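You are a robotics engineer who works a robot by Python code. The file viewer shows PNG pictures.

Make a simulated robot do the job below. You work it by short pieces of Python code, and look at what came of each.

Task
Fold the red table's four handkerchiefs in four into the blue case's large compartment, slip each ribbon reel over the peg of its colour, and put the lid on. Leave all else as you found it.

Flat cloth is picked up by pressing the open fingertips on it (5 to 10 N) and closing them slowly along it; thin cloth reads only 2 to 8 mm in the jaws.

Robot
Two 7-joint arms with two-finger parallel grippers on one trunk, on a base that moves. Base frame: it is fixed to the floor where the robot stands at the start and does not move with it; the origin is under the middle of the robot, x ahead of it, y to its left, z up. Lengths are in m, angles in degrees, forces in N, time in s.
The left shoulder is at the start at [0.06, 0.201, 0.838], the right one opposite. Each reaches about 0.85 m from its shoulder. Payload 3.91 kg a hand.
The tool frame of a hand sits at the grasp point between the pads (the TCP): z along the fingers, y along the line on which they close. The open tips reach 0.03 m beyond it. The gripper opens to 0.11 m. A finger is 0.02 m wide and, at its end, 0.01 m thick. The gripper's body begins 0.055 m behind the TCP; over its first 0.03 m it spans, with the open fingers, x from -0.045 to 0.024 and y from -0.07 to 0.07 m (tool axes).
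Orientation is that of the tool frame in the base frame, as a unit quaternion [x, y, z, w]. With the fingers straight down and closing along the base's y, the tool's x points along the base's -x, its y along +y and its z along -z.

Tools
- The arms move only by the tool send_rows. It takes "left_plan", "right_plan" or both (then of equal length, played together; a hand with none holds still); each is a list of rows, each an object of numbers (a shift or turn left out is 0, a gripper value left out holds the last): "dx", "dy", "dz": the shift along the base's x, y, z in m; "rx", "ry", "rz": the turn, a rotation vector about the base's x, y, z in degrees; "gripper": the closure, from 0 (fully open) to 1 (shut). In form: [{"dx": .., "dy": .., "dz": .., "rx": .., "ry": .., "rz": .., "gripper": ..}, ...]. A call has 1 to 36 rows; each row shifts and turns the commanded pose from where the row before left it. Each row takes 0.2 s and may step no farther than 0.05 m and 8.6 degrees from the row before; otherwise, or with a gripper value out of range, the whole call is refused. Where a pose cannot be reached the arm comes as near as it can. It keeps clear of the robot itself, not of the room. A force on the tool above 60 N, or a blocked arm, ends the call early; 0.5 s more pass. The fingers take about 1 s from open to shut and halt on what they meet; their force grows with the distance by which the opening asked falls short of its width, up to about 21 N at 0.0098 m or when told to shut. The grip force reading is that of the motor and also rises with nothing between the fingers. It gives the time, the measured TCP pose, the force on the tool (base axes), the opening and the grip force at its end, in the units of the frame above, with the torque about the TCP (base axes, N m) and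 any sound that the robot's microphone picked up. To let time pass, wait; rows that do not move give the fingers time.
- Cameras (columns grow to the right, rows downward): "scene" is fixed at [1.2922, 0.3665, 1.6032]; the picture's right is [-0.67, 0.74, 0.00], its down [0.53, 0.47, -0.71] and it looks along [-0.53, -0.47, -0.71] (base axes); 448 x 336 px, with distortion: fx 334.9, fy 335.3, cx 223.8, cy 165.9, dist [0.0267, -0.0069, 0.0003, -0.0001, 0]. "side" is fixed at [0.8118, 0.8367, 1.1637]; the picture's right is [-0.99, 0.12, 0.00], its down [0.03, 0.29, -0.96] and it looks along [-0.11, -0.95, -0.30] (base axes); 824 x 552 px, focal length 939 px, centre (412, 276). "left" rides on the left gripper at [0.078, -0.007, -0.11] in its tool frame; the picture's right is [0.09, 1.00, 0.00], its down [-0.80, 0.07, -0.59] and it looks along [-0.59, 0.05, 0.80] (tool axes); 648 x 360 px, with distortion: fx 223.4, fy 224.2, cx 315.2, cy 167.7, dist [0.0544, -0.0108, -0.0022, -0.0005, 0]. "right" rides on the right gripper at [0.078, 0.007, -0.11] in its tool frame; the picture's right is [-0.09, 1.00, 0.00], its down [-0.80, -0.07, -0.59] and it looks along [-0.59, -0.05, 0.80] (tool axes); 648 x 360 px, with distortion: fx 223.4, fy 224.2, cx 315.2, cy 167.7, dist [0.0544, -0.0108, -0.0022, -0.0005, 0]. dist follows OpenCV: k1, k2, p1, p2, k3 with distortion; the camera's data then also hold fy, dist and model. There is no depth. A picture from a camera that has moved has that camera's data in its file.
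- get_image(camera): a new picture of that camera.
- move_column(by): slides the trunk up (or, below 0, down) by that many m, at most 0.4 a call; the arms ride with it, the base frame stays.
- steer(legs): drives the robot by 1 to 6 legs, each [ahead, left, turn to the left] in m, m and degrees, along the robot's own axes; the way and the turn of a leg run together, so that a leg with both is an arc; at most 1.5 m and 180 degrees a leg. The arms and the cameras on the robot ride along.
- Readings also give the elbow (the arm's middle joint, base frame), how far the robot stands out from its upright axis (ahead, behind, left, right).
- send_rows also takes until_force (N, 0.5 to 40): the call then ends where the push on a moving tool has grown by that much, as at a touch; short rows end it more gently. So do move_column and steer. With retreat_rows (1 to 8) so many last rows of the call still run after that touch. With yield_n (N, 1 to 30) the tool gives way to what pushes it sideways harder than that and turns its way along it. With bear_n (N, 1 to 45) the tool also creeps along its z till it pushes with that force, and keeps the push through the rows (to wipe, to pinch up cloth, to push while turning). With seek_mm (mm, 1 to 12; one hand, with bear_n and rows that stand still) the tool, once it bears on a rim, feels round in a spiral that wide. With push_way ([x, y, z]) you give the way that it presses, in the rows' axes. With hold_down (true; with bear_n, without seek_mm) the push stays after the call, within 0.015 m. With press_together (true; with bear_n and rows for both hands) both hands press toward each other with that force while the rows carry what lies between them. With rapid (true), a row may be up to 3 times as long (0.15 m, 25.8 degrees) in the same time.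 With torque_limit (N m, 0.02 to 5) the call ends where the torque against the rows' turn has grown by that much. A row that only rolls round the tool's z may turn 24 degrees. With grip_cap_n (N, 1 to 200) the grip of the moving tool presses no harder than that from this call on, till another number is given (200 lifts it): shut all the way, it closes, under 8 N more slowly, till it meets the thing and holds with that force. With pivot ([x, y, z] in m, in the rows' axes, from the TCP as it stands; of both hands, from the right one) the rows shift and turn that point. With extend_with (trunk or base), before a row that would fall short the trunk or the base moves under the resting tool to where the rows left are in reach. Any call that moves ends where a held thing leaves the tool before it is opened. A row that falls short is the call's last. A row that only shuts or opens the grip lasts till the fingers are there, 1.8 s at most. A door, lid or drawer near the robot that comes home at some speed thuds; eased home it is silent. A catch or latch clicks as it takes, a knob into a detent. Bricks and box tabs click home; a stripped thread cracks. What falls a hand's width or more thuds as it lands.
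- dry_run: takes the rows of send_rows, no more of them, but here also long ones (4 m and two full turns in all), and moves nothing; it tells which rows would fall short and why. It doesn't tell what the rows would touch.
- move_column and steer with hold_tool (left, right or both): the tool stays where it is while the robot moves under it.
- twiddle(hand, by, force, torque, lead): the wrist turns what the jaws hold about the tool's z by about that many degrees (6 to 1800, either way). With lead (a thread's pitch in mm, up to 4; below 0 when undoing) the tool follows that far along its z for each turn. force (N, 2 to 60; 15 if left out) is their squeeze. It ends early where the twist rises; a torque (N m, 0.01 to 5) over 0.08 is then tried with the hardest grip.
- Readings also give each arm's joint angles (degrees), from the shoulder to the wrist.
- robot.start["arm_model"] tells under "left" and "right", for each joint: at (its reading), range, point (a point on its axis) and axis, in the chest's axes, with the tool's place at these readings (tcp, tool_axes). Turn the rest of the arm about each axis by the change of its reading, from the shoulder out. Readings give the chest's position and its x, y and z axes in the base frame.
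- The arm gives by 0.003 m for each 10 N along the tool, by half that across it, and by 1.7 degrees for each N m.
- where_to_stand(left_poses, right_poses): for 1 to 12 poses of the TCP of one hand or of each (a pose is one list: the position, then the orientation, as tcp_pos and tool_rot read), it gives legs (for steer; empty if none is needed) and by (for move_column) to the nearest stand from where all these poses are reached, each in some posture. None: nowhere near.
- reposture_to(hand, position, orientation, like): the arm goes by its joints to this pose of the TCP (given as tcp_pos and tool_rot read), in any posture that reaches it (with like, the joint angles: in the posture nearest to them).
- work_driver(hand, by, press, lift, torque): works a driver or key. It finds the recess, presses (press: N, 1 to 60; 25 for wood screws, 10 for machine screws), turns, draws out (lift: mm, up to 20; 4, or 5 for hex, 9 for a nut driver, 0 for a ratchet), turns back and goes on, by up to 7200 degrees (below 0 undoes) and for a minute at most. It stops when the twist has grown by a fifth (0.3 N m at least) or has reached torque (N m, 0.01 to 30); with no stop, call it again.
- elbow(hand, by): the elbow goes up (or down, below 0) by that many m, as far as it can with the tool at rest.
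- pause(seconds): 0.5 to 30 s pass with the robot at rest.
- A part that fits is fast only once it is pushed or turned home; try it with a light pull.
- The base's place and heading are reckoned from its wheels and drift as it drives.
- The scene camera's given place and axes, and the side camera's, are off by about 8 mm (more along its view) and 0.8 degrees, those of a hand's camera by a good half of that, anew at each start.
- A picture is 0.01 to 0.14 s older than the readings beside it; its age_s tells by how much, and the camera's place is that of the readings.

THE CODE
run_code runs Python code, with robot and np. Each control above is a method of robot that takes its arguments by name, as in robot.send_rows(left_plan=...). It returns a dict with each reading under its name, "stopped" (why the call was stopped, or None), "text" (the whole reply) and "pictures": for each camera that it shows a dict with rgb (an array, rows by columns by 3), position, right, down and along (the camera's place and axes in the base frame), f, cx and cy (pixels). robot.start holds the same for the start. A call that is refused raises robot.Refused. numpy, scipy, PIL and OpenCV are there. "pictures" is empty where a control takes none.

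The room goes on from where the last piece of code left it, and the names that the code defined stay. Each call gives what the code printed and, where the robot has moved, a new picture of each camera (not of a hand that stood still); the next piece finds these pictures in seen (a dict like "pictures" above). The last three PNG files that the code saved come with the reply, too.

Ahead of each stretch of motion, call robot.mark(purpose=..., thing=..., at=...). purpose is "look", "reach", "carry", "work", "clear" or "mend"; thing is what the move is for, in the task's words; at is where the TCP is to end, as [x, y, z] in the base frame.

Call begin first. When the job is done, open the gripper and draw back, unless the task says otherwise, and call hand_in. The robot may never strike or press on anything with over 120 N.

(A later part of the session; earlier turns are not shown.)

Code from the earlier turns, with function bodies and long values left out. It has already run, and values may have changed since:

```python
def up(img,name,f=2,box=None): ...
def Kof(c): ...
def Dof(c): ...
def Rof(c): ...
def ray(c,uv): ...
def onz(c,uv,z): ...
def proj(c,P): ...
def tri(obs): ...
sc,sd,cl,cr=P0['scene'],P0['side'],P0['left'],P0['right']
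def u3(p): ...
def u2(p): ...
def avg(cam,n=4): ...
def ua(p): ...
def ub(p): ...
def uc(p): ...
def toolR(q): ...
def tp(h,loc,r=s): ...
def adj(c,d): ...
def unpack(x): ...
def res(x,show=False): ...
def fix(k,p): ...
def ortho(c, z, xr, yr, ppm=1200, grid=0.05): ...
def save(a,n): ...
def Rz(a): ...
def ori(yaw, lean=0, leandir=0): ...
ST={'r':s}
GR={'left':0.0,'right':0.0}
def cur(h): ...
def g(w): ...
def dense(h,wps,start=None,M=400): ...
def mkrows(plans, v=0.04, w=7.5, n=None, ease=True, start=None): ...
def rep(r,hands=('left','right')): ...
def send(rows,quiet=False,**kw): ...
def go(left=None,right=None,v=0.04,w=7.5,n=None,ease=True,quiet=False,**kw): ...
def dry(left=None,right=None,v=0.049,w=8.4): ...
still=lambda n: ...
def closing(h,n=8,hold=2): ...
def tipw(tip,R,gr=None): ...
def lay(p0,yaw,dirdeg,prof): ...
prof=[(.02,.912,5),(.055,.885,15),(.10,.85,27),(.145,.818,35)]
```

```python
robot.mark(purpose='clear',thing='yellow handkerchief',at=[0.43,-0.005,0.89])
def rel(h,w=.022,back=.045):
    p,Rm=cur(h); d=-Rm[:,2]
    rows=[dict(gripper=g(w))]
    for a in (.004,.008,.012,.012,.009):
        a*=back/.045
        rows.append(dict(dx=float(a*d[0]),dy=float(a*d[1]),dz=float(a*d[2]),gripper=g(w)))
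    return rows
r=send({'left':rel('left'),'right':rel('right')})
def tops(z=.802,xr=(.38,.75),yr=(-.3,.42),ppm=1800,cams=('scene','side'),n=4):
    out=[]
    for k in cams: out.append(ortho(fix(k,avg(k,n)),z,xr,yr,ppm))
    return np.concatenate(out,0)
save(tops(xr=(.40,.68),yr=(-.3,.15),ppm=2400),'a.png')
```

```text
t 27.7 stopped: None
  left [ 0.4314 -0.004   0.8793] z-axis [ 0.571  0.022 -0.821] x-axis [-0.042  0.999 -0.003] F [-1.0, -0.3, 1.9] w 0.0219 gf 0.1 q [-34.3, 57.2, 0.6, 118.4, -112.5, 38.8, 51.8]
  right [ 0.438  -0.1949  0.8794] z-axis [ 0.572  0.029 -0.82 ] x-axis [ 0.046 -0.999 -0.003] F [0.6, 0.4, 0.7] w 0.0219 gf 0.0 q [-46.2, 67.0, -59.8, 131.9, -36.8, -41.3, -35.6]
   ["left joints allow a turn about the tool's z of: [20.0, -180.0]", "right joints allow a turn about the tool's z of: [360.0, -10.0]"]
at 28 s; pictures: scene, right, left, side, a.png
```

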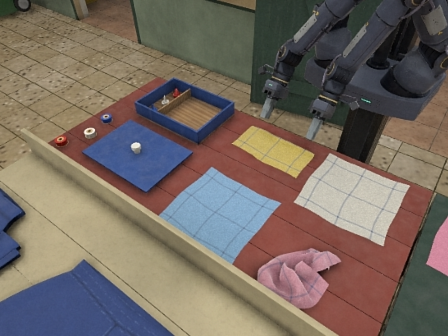

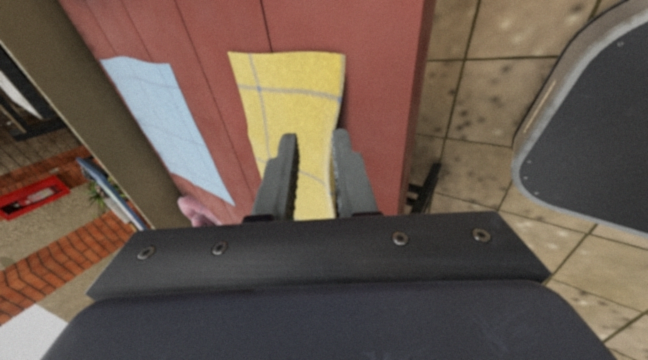

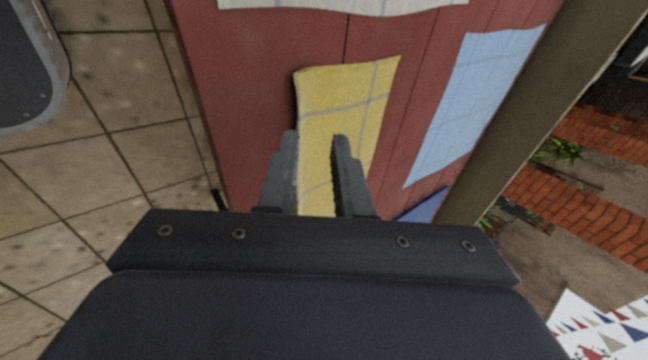

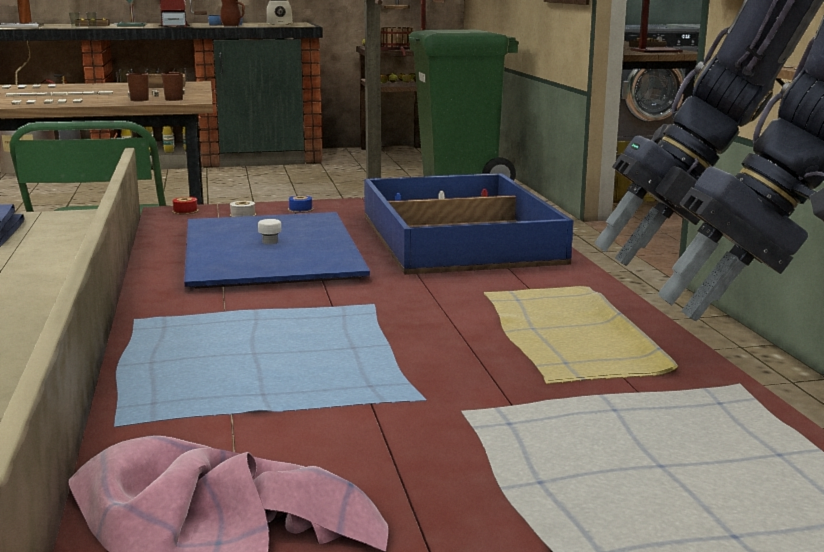

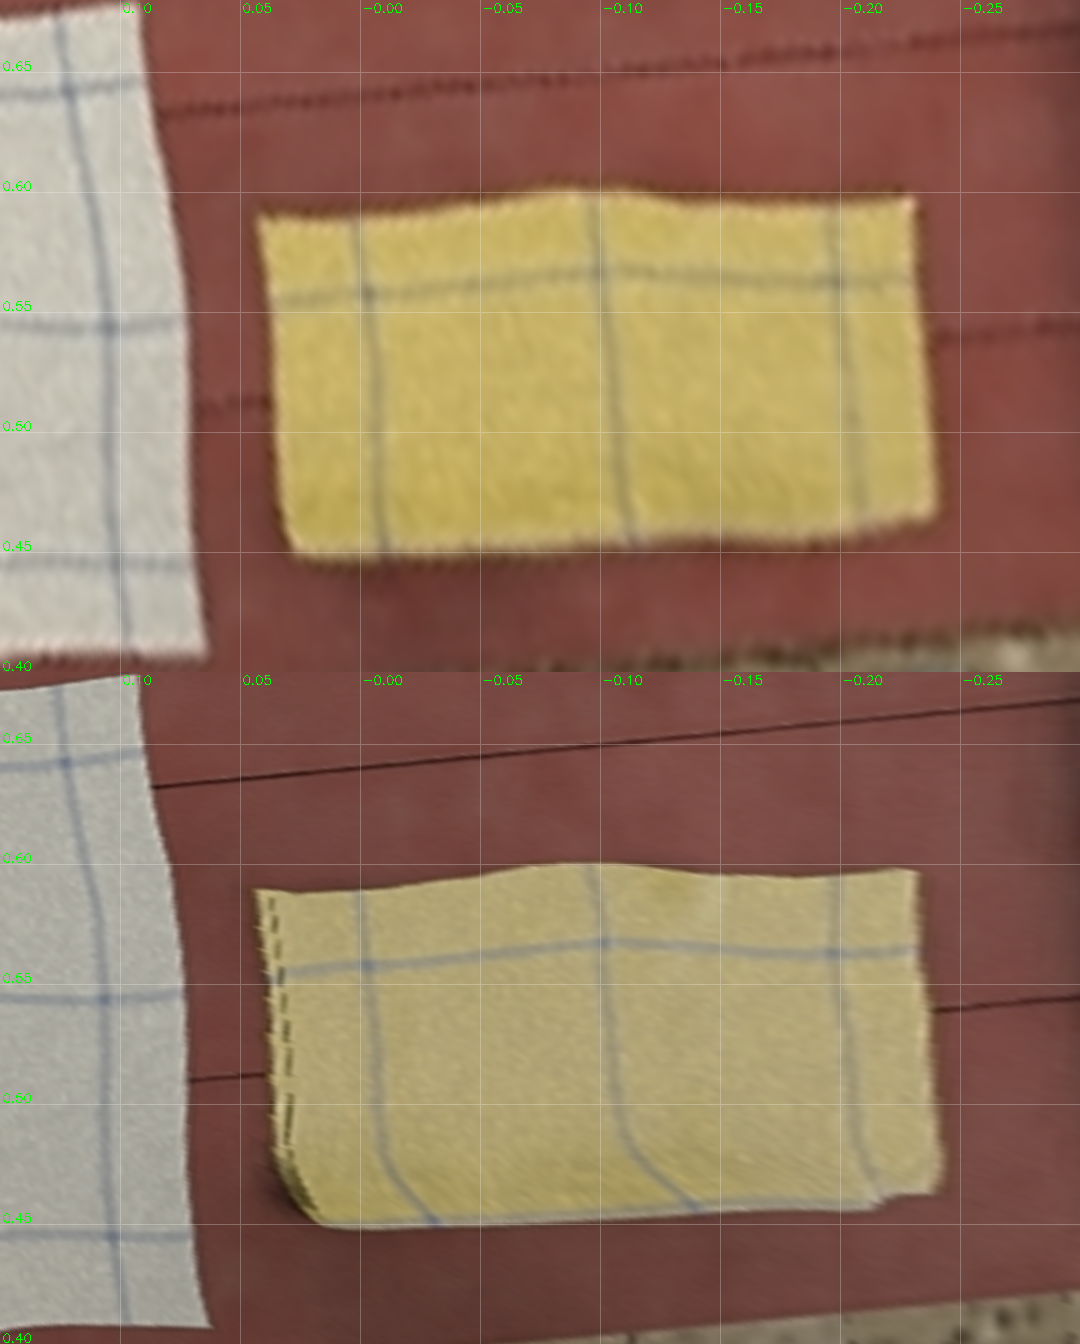

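```python
lw=[((.47,.10,.92),ori(-86,20,180),g(.035)),((.515,.28,.91),ori(-84,0),g(.045)),((.523,.3065,.88),ori(-84,0),g(.045))]
rw=[((.47,-.17,.91),ori(65,20,180),g(.035)),((.52,-.11,.885),ori(15,3,180),g(.05)),((.528,-.0975,.84),ori(2.6),g(.05))]
dry(left=lw,right=rw)
robot.mark(purpose='reach',thing='yellow handkerchief',at=[0.528,-0.0975,0.84])
r=go(left=lw,right=rw)
```

```text
every row is in reach
t 31.9 stopped: None
  left [0.5232 0.306  0.8799] z-axis [ 0.001  0.004 -1.   ] x-axis [-0.102  0.995  0.004] F [0.1, 0.0, 0.0] w 0.0438 gf 0.0 q [22.1, 47.7, 14.3, 87.0, -41.7, 49.2, -68.3]
  right [ 0.5283 -0.0966  0.8401] z-axis [-0.006 -0.004 -1.   ] x-axis [-0.999 -0.042  0.006] F [0.1, -0.3, 0.2] w 0.0498 gf 0.0 q [-16.3, 61.7, -10.6, 84.2, -16.6, 39.8, 21.8]
   ["left joints allow a turn about the tool's z of: [110.0, -310.0]", "right joints allow a turn about the tool's z of: [200.0, -220.0]"]
at 32 s; pictures: scene, right, left, side
```

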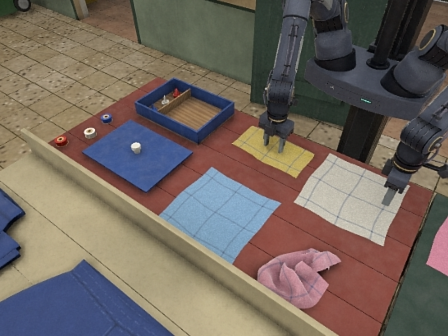

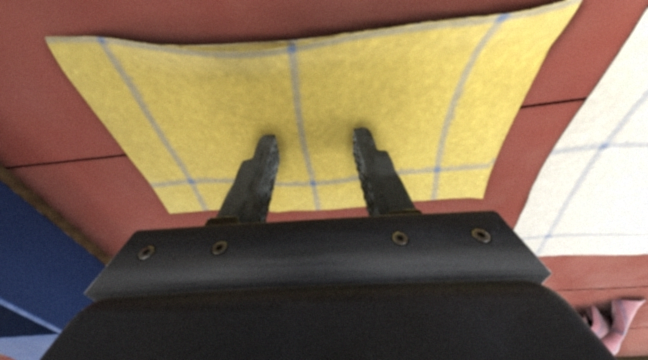

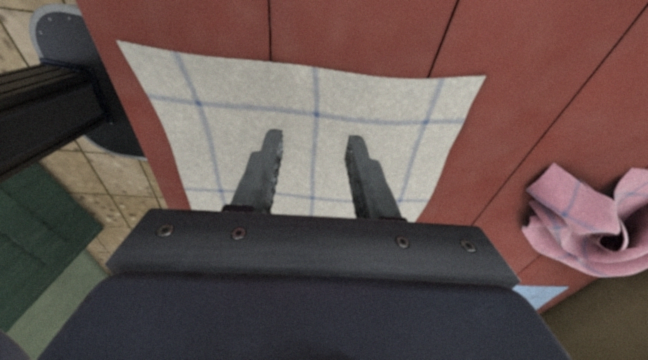

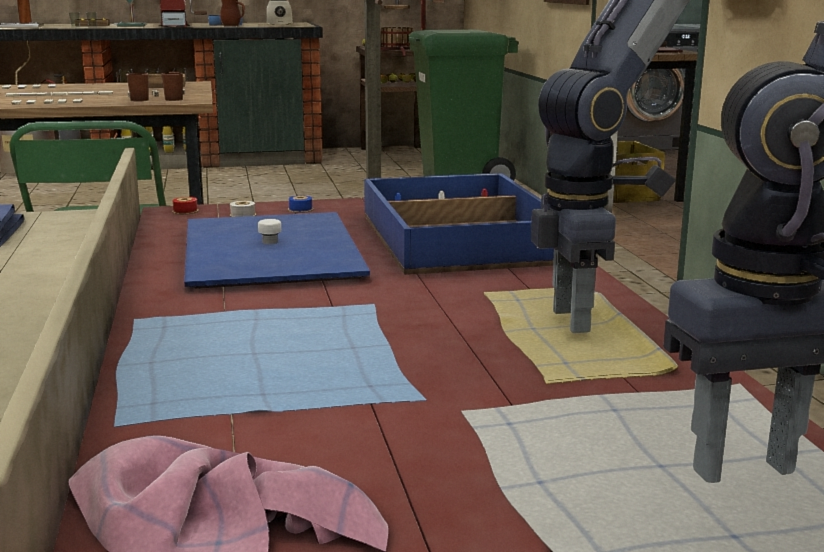

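```python
def pinch(hands,zt=.8335,n=9,bear=7,dxy=None):
    rows={}
    for h in hands:
        p,_=cur(h);d=(0,0) if not dxy or h not in dxy else dxy[h]
        rows[h]=[dict(dx=float(d[0]),dy=float(d[1]),dz=float(min(0,zt+.003-p[2])))]+still(3)+[dict(dx=.0001,gripper=float(x)) for x in np.linspace(GR[h],1,n+1)[1:]]+[dict(gripper=1.0)]
    return send(rows,bear_n=bear)
robot.mark(purpose='work',thing='yellow handkerchief',at=[0.528,-0.0975,0.833])
r=pinch(['right'],dxy={'right':(0,-.001)})
```

```text
t 37.1 stopped: None
  right [ 0.5295 -0.0982  0.8318] z-axis [ 0.    -0.002 -1.   ] x-axis [-0.999 -0.046  0.   ] F [-1.3, -0.4, 7.5] w 0.0102 gf 16.7 q [-15.7, 62.8, -10.6, 83.9, -16.7, 38.6, 21.5]
   ["right joints allow a turn about the tool's z of: [200.0, -220.0]"]
at 37 s; pictures: scene, right, side
```

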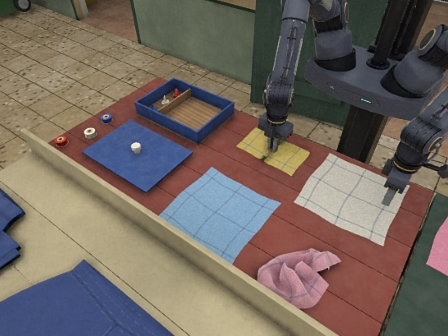

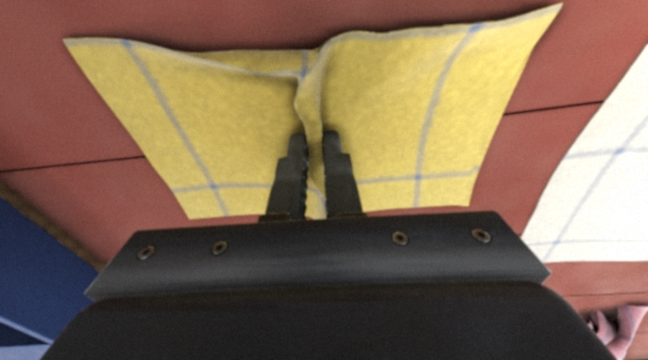

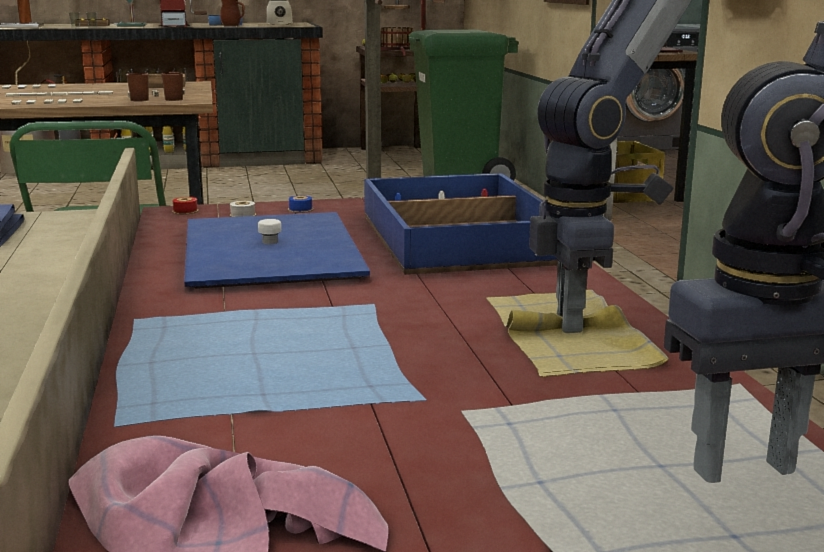

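```python
robot.mark(purpose='carry',thing='yellow handkerchief',at=[0.53,-0.11,0.99])
r=go(right=[((.5295,-.098,.85),),((.53,-.10,.93),),((.53,-.11,.99),)],v=.018)
```

```text
t 39.7 stopped: None
  right [ 0.5296 -0.1099  0.9884] z-axis [ 0.    -0.002 -1.   ] x-axis [-0.999 -0.046  0.   ] F [0.3, -0.1, -0.3] w 0.0099 gf 17.1 q [-20.1, 44.5, -9.7, 84.0, -15.3, 57.3, 19.1]
   ["right joints allow a turn about the tool's z of: [200.0, -220.0]"]
at 40 s; pictures: scene, right, side
```

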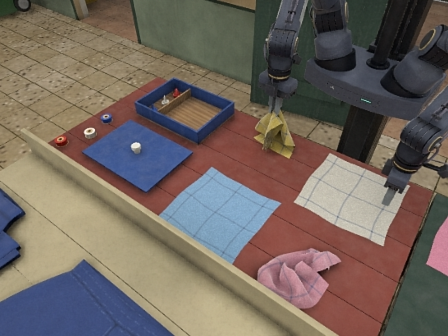

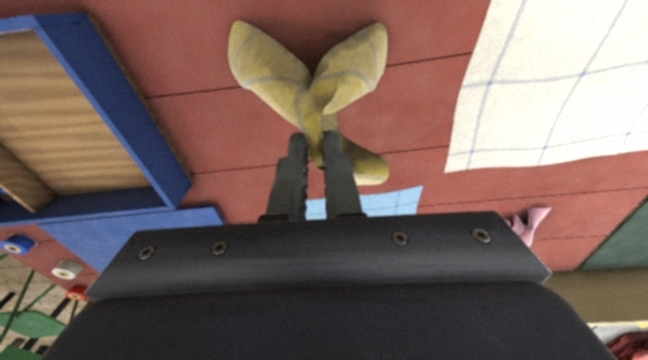

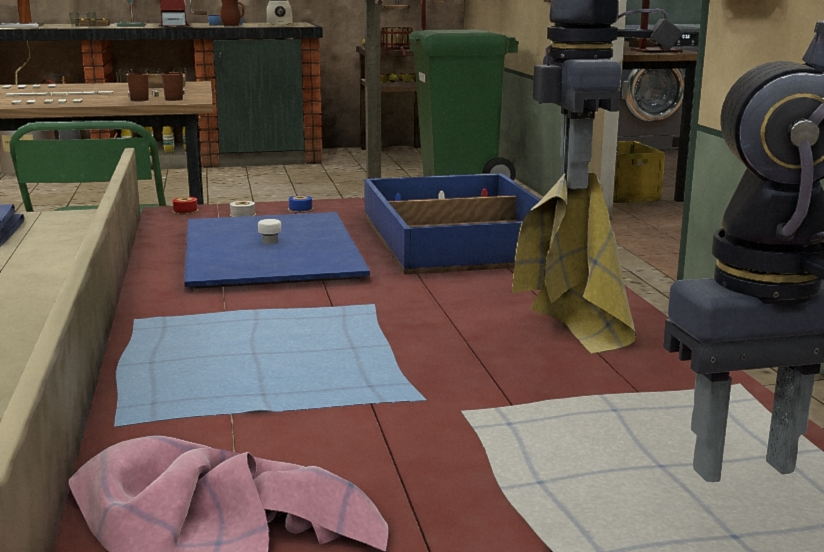

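```python
a=avg('side');b=avg('scene');c=avg('right')
up(a['rgb'],'a.png',5,(480,140,680,370));up(b['rgb'],'b.png',10,(230,85,320,175));up(c['rgb'],'c.png',4,(200,0,430,220))
```

```text
at 41 s; pictures: a.png, b.png, c.png
```

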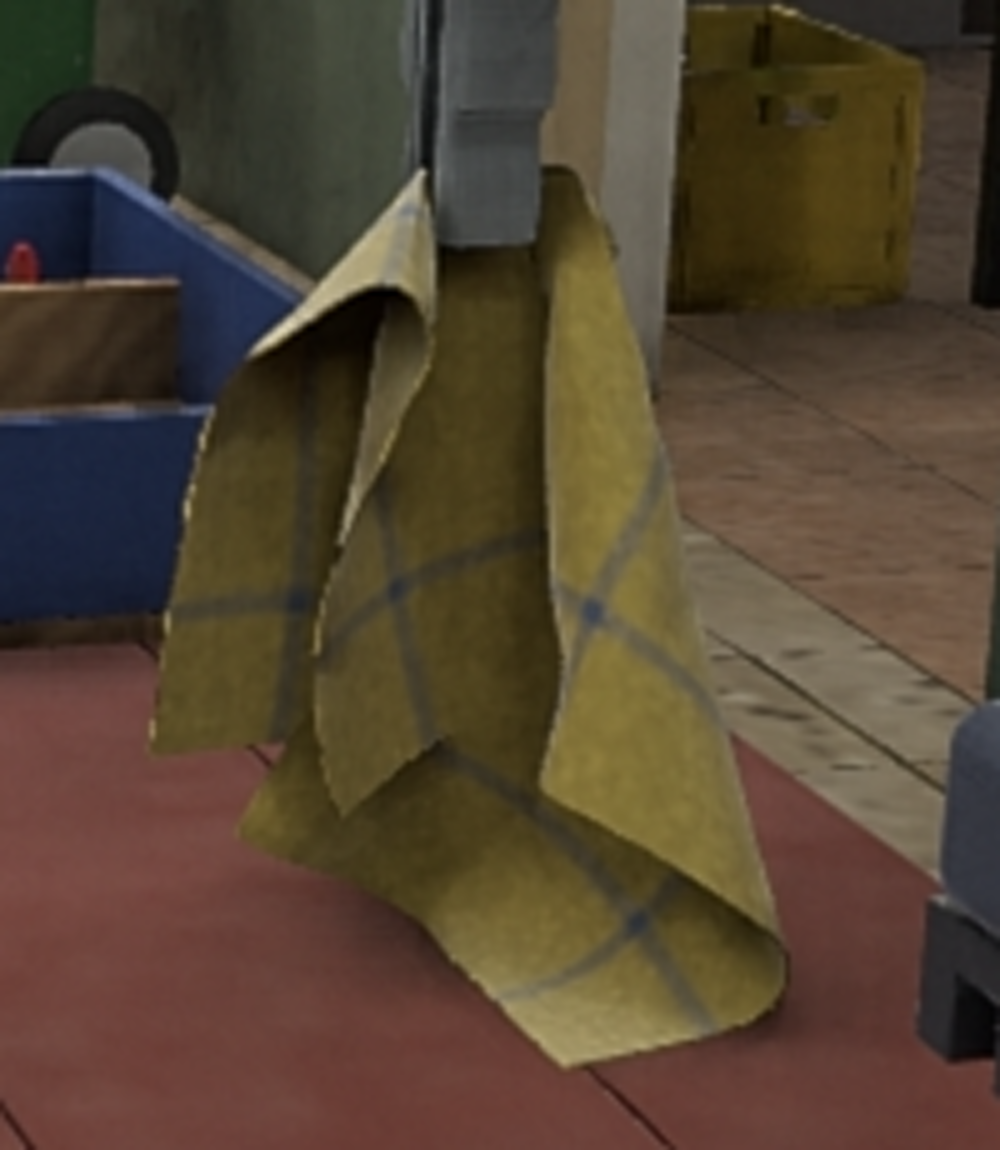

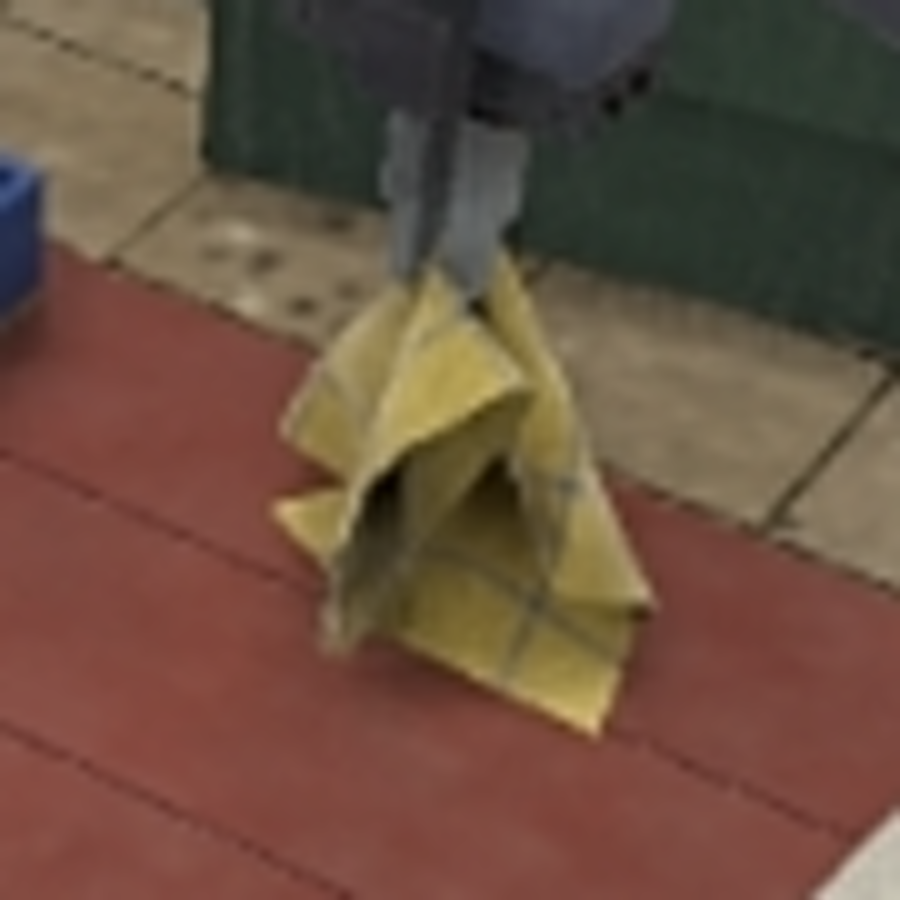

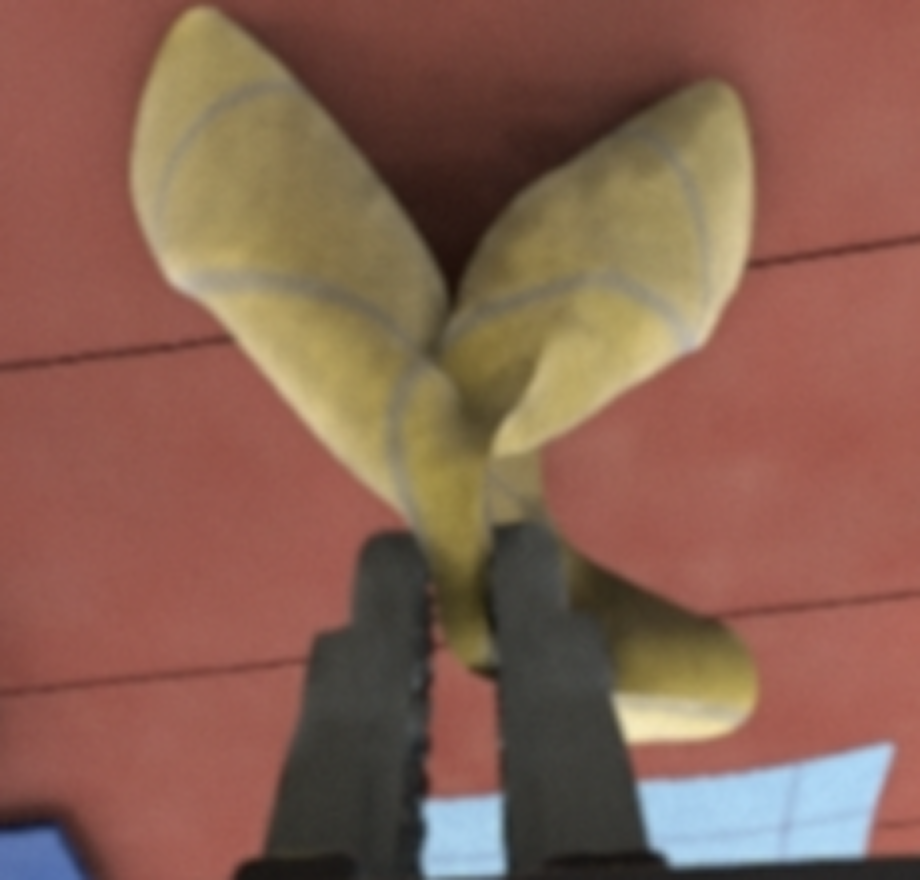

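```python
def uu(p,f,o): return (np.array(p)+.5)/f-.5+o
SC=fix('scene',sc);SD=fix('side',sd)
for n_,(p,q) in dict(A=((600,735),(567,1066)),B=((275,508),(237,832)),cr=((535,605),(638,922)),far1=((340,650),(343,815)),mid=((400,640),(410,912))).items():
    print(n_,tri([(SC,uu(p,10,(230,85))),(SD,uu(q,5,(480,140)))]))
for d in (.12,.11,.10,.09):
    print(d);dry(left=[((.53,.1,.95),ori(-90)),((.53,d/2,.9),ori(-90))],right=[((.53,-.15,.95),ori(90)),((.53,-d/2,.9),ori(90))])
save(tops(xr=(.40,.68),yr=(-.3,.15),ppm=2400),'a.png')
```

```text
A (array([ 0.5226, -0.0255,  0.8017]), [0.1, 0.3])
B (array([ 0.5468, -0.161 ,  0.8215]), [5.4, 17.0])
cr (array([ 0.4926, -0.0752,  0.8134]), [0.1, 0.4])
far1 (array([ 0.554 , -0.1123,  0.8212]), [2.4, 7.7])
mid (array([ 0.5341, -0.104 ,  0.8071]), [0.0, 0.1])
0.12
every row is in reach
0.11
every row is in reach
0.1
every row is in reach
0.09
every row is in reach
at 41 s; pictures: scene, side, a.png
```

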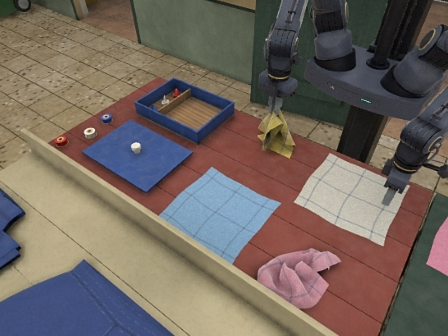

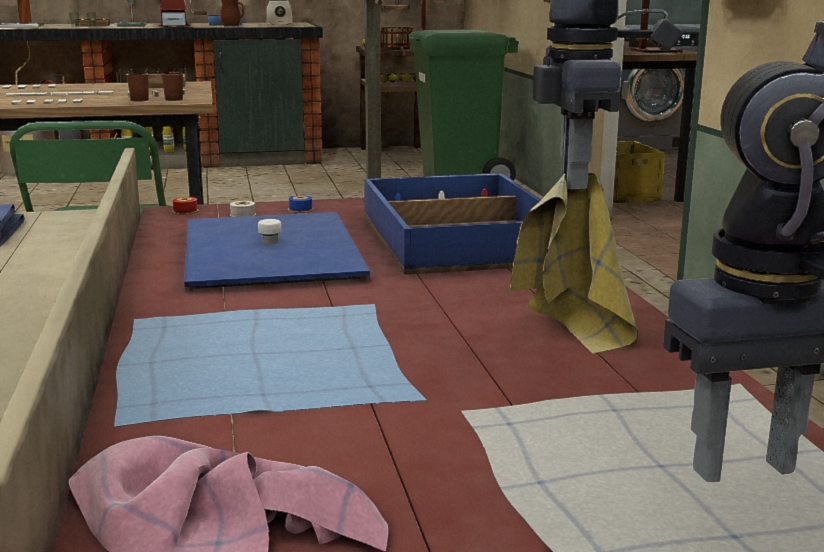

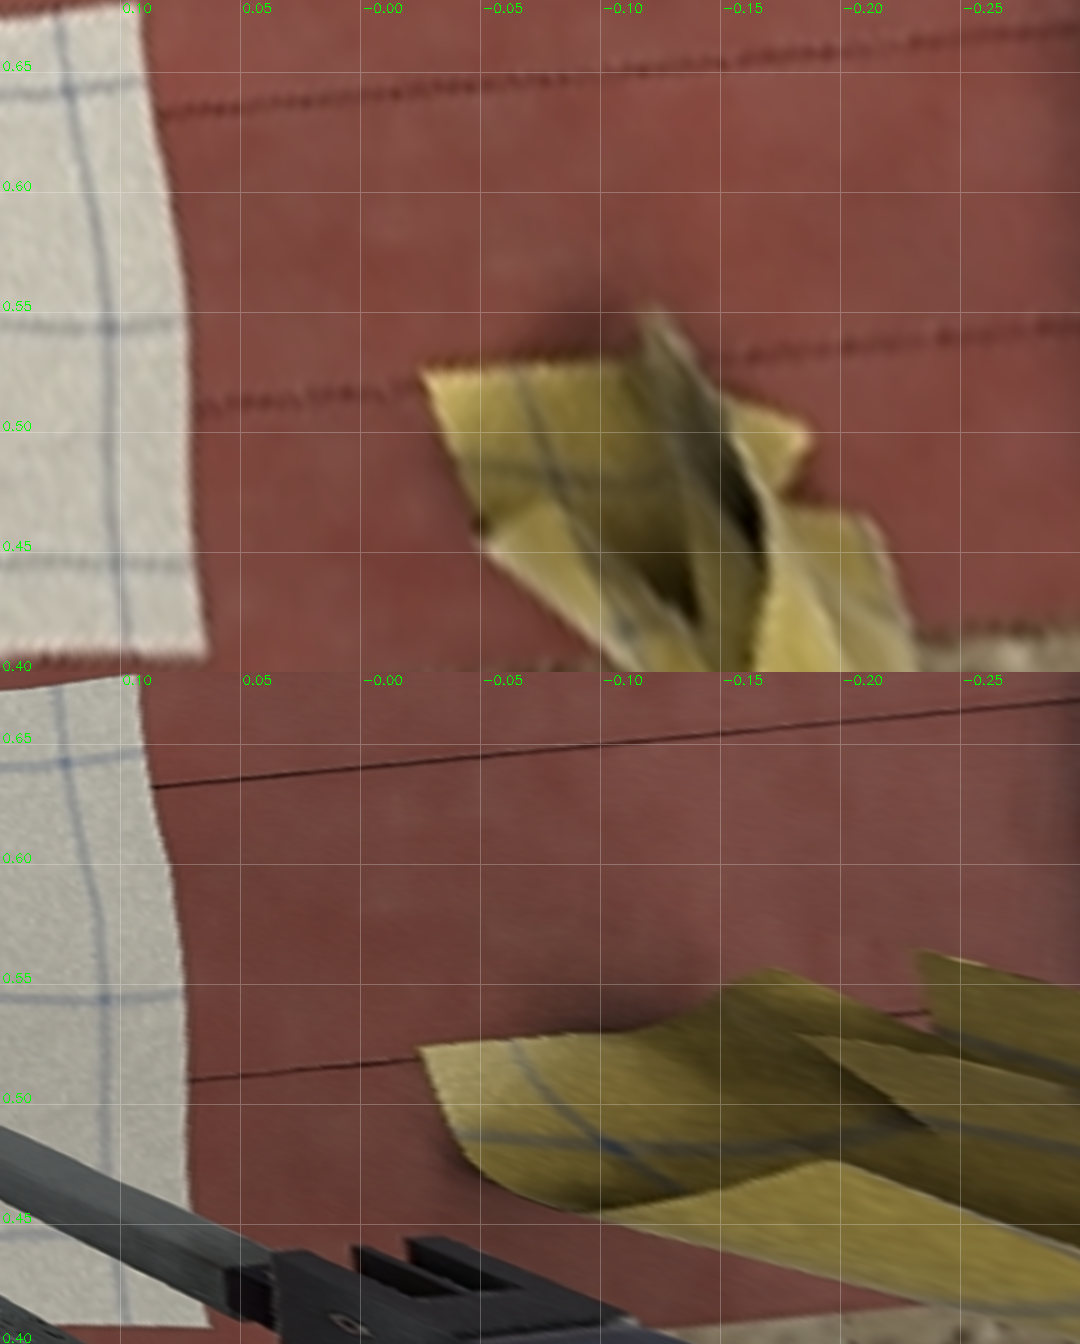

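```python
dry(left=[((.53,.1,.95),ori(-90)),((.53,.01,.9),ori(-90))],right=[((.53,-.15,.95),ori(90)),((.53,-.01,.9),ori(90))])
rw=[((.50,-.105,1.04),),((.465,-.10,1.065),),((.51,-.10,1.03),ori(2.6,3,180)),((.60,-.10,.945),ori(2.6,10,180)),((.675,-.10,.865),ori(2.6,15,180))]
dry(right=rw)
robot.mark(purpose='mend',thing='yellow handkerchief',at=[0.675,-0.10,0.865])
r=go(right=rw,v=.022)
save(tops(xr=(.40,.75),yr=(-.3,.15),ppm=2000),'a.png')
```

```text
left hand would fall short: row 2 (row 2: the arm would meet the other arm; short by 0.029 m and 0.0 degrees; another posture of the arm reaches the last pose; with extend_with the robot looks for a place from which the rows are in reach)
right hand would fall short: row 2 (row 2: the arm would meet the other arm; short by 0.037 m and 0.0 degrees; another posture of the arm reaches the last pose; with extend_with the robot looks for a place from which the rows are in reach)
every row is in reach
t 45.4 stopped: None
  right [ 0.6746 -0.1002  0.864 ] z-axis [ 0.256  0.002 -0.967] x-axis [-0.966 -0.046 -0.256] F [0.2, 0.0, 0.4] w 0.0099 gf 16.5 q [-12.9, 70.6, -10.4, 57.5, -18.1, 41.8, 17.5]
   ["right joints allow a turn about the tool's z of: [180.0, -210.0]"]
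at 45 s; pictures: scene, right, side, a.png
```

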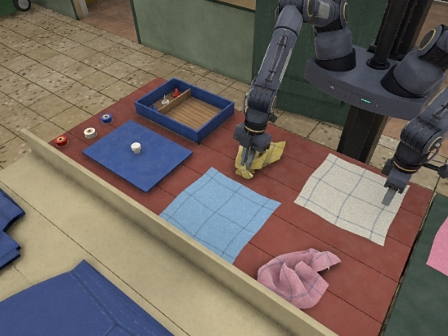

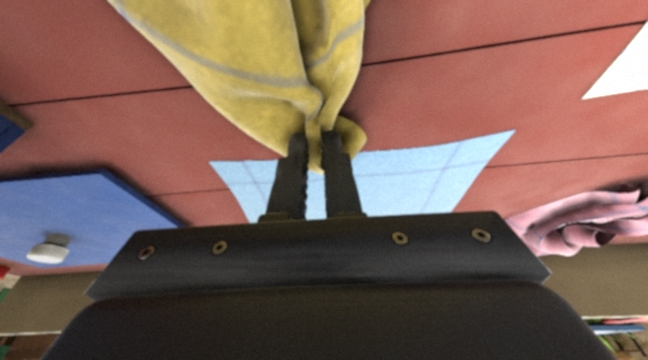

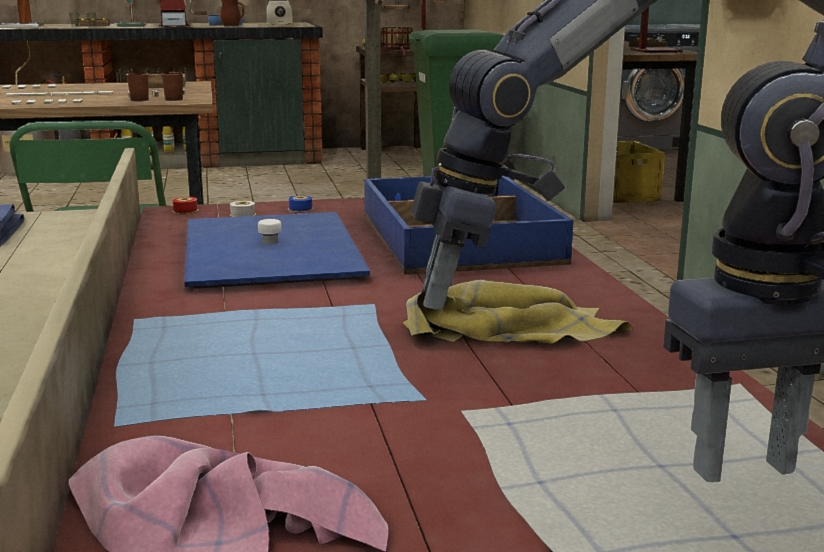

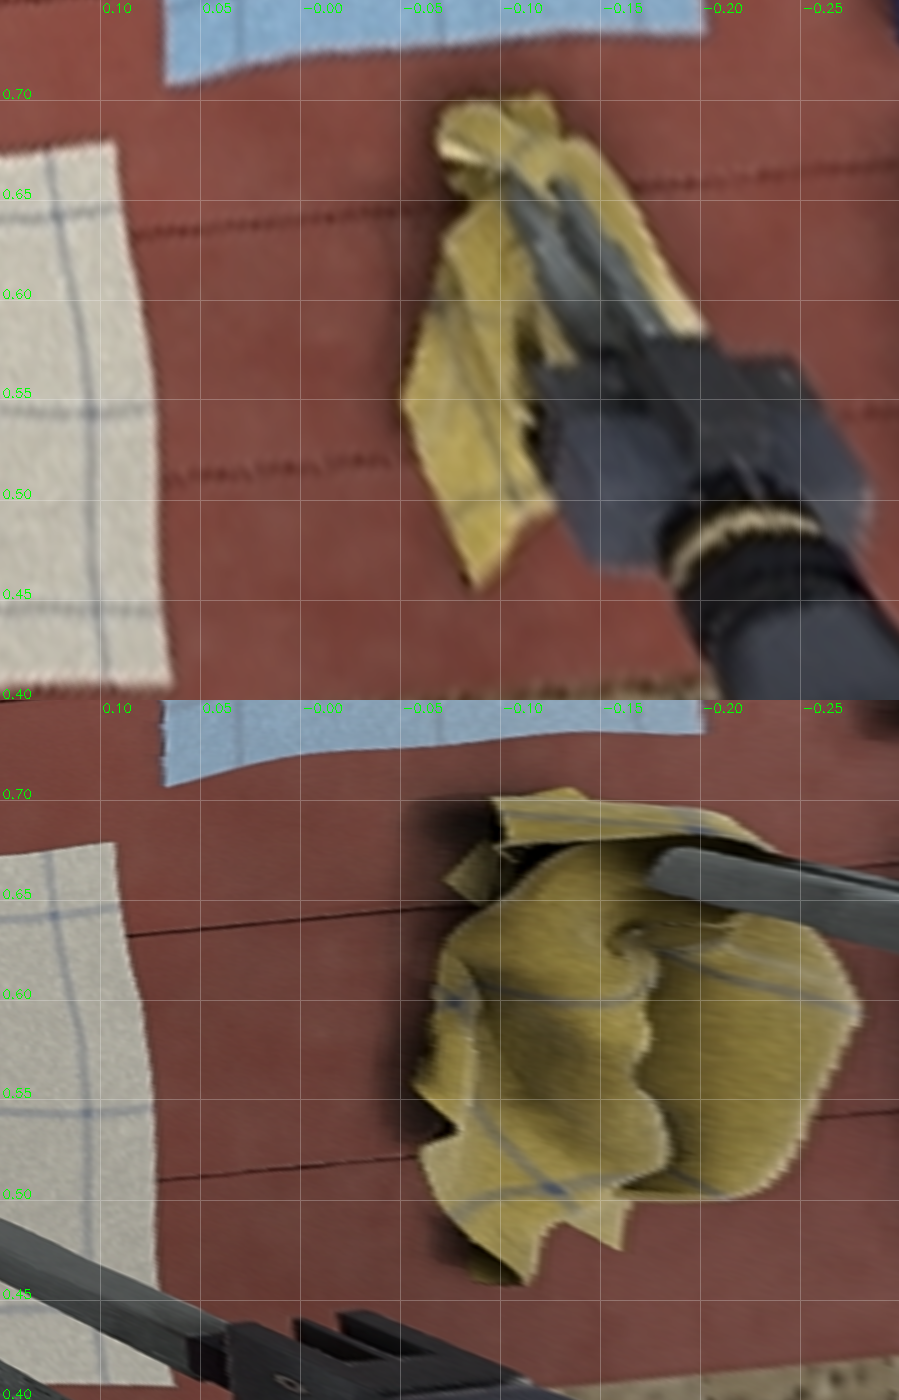

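```python
robot.mark(purpose='mend',thing='yellow handkerchief',at=[0.50,-0.19,0.93])
r=send({'right':[dict(gripper=g(.035))]},quiet=True)
r=go(right=[((.66,-.102,.91),ori(2.6,13,180),g(.035)),((.58,-.15,.94),ori(45,5,180)),((.50,-.19,.93),ori(90))])
def look(h,xr,yr,z=.803,ppm=2500,n=3):
    return ortho(fix(h,avg(h,n)),z,xr,yr,ppm)
xr,yr=(.42,.72),(-.25,.02)
save(np.concatenate([look(k,xr,yr,ppm=2000) for k in ('right','scene','side')],1),'a.png')
up(avg('side')['rgb'],'b.png',6,(390,260,650,360))
```

```text
t 49.9 stopped: None
  right [ 0.4998 -0.1906  0.9303] z-axis [-0.001 -0.004 -1.   ] x-axis [-0.003 -1.     0.004] F [0.1, -0.2, 0.0] w 0.0348 gf 0.1 q [3.2, 42.2, 8.3, 95.3, -34.8, 49.5, -62.4]
   ["right joints allow a turn about the tool's z of: [300.0, -120.0]"]
at 50 s; pictures: scene, right, side, a.png, b.png
```

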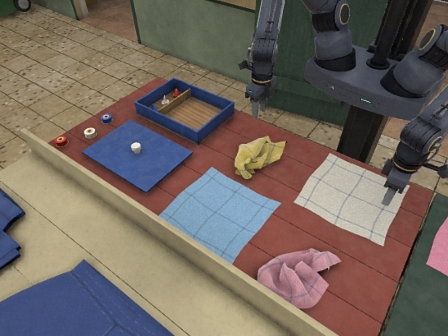

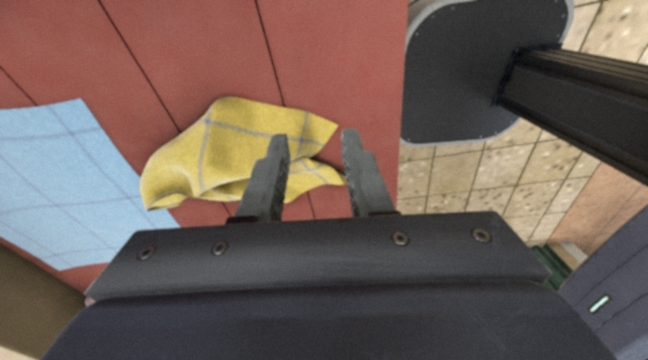

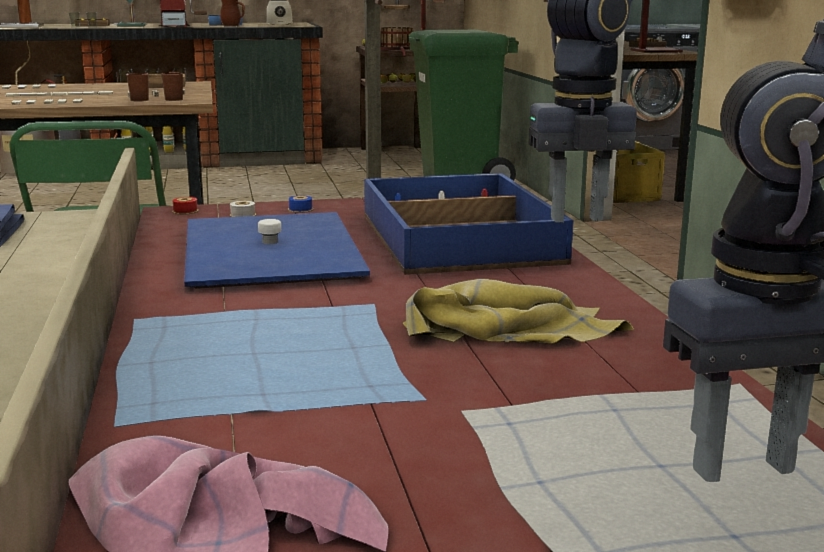

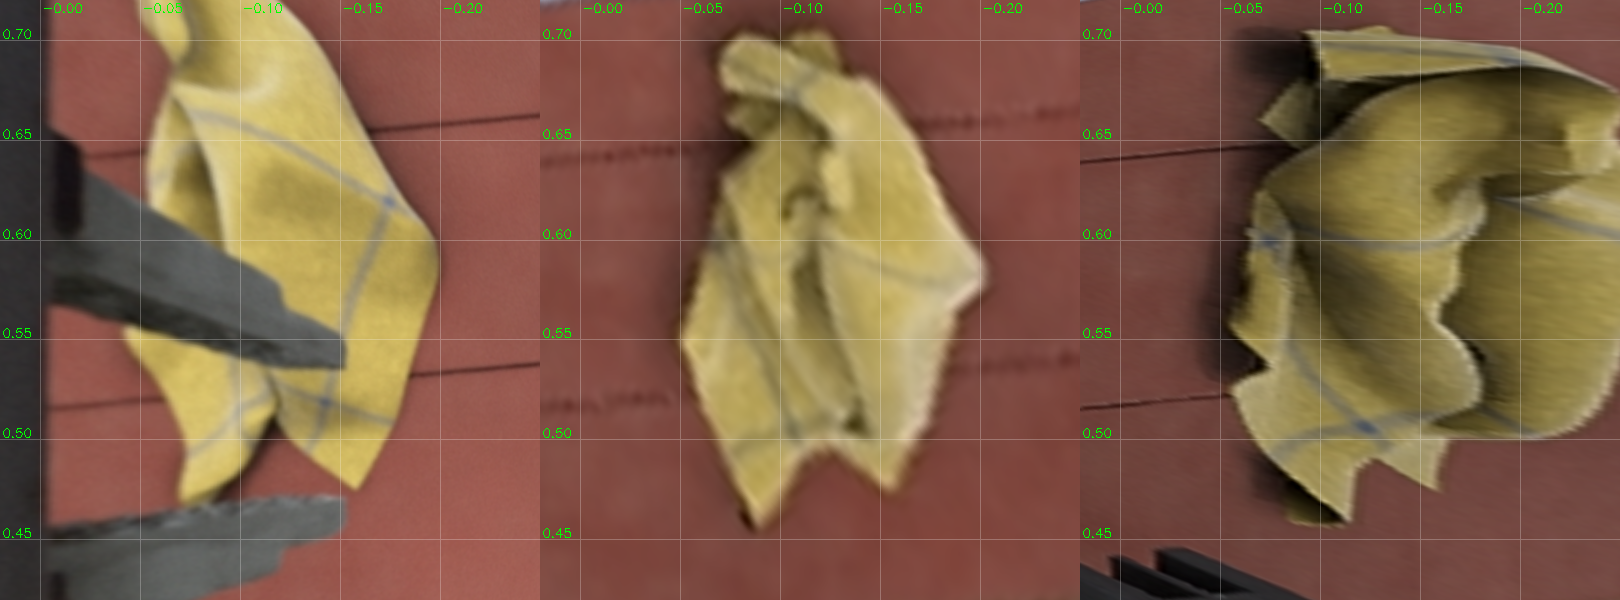

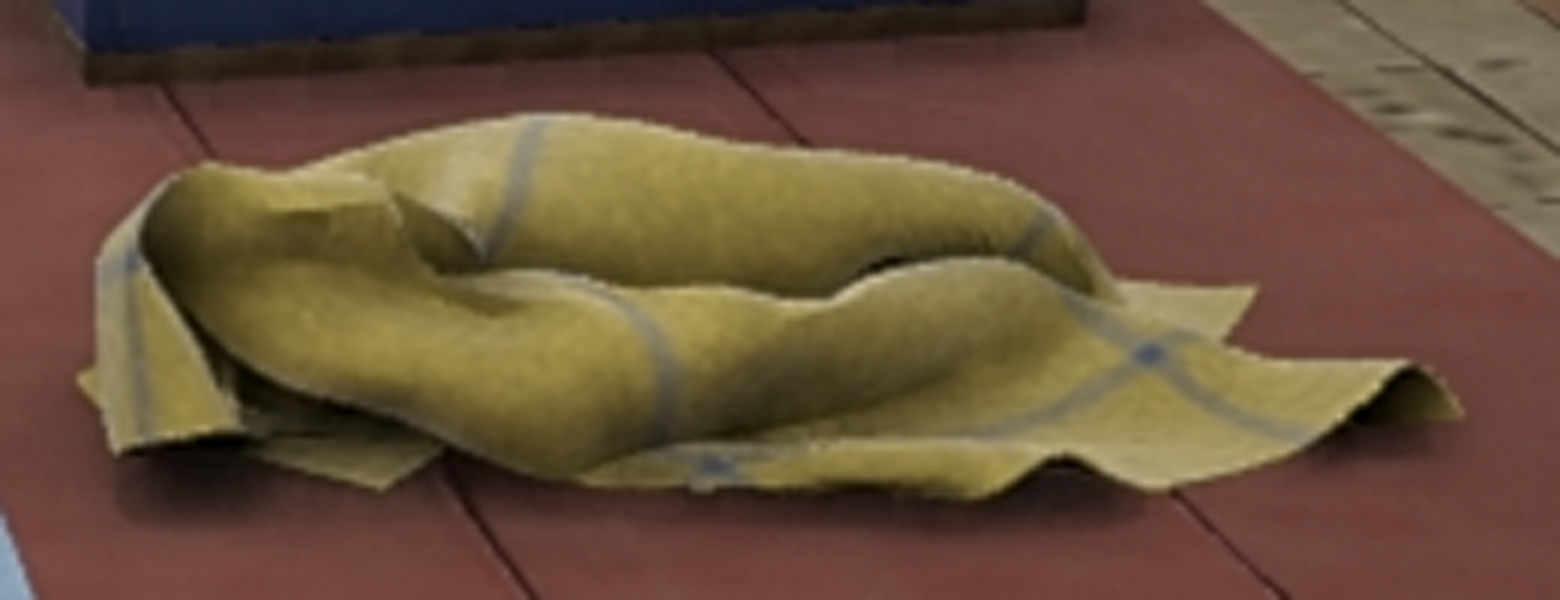

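```python
sn=avg('scene');up(sn['rgb'],'a.png',6,(290,20,448,170))
Rr=fix('right',avg('right'));up(Rr['rgb'],'b.png',2)
# display on the chest, before and after the 0.27 m rise
c2=dict(SC);c2['position']=SC['position']-np.array([0,0,.27])
print(tri([(SC,ua((1241,264))),(c2,(365.3,101.2))]))
print(onz(Rr,[(402,140),(404,60),(415,5),(510,132),(573,20),(515,65),(497,100)],0.15))
```

```text
(array([0.1558, 0.0515, 0.6126]), [0.4, 0.5])
[[ 0.1471  0.2552  0.15  ]
 [ 0.1885 -0.0722  0.15  ]
 [ 0.1798 -0.2259  0.15  ]
 [-0.299   0.26    0.15  ]
 [-0.3235 -0.1313  0.15  ]
 [-0.2033 -0.0133  0.15  ]
 [-0.1916  0.1108  0.15  ]]
at 50 s; pictures: a.png, b.png
```

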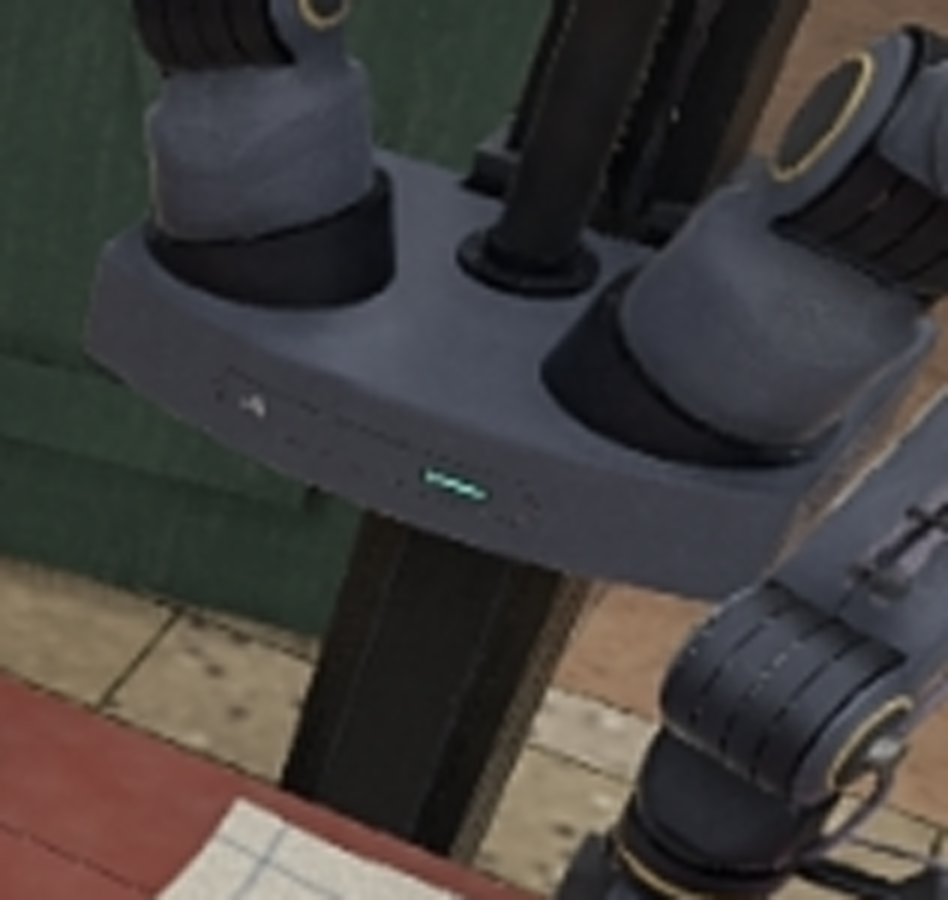

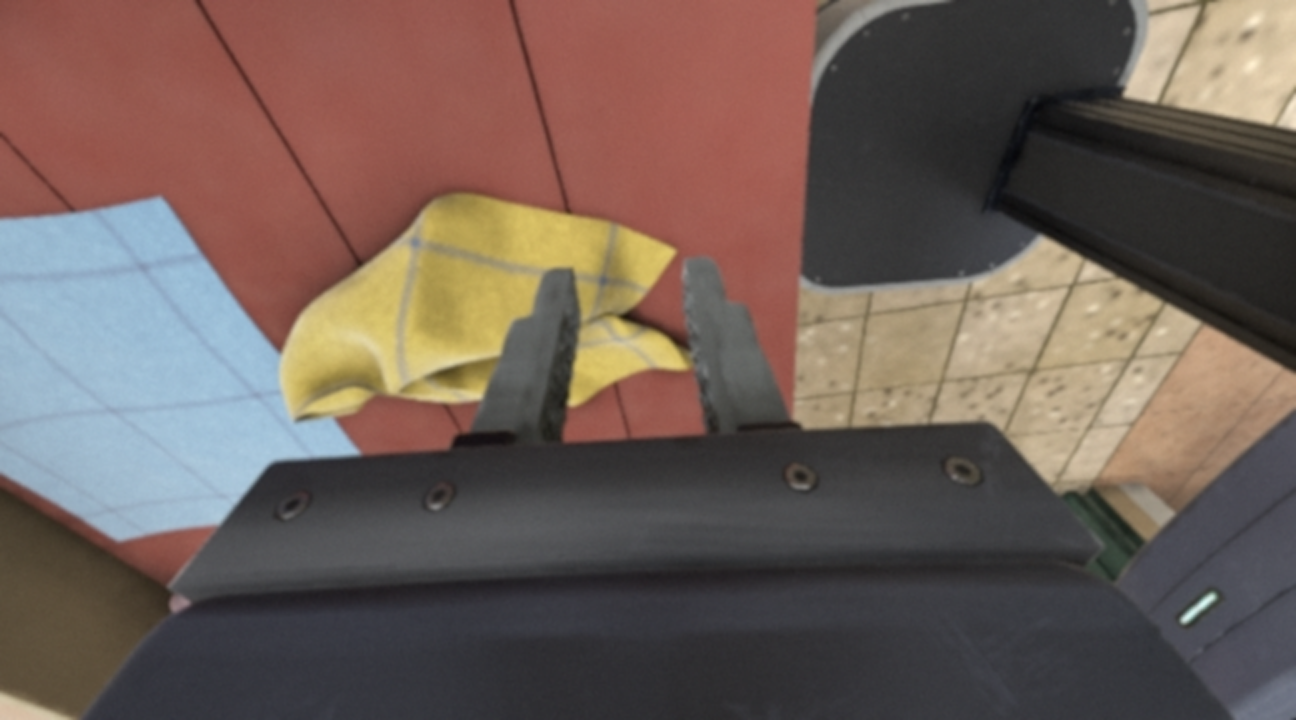

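```python
BEF={k:fix(k,avg(k,3)) for k in ('right','left')}
robot.mark(purpose='mend',thing='yellow handkerchief',at=[0.50,-0.19,0.93])
r=robot.steer(legs=[[0.13,-0.15,0]],hold_tool='right');ST['r']=r;rep(r);print(r['robot x, y, heading'],r['chest position'])
```

```text
t 54.6 stopped: None
  left [0.6571 0.1522 0.8802] z-axis [ 0.004  0.004 -1.   ] x-axis [-0.102  0.995  0.004] F [0.4, -0.1, -0.1] w 0.0438 gf 0.1 q [22.1, 47.8, 14.3, 86.9, -41.7, 49.3, -68.4]
  right [ 0.5048 -0.1937  0.9303] z-axis [-0.001 -0.001 -1.   ] x-axis [-0.003 -1.     0.001] F [0.2, -0.2, 0.0] w 0.0348 gf 0.0 q [-21.4, 41.1, 7.6, 115.2, -37.1, 40.0, -30.2]
[0.134, -0.1529, 0.4] [0.1368, -0.1538, 1.1082]
at 55 s; pictures: scene, right, left, side
```

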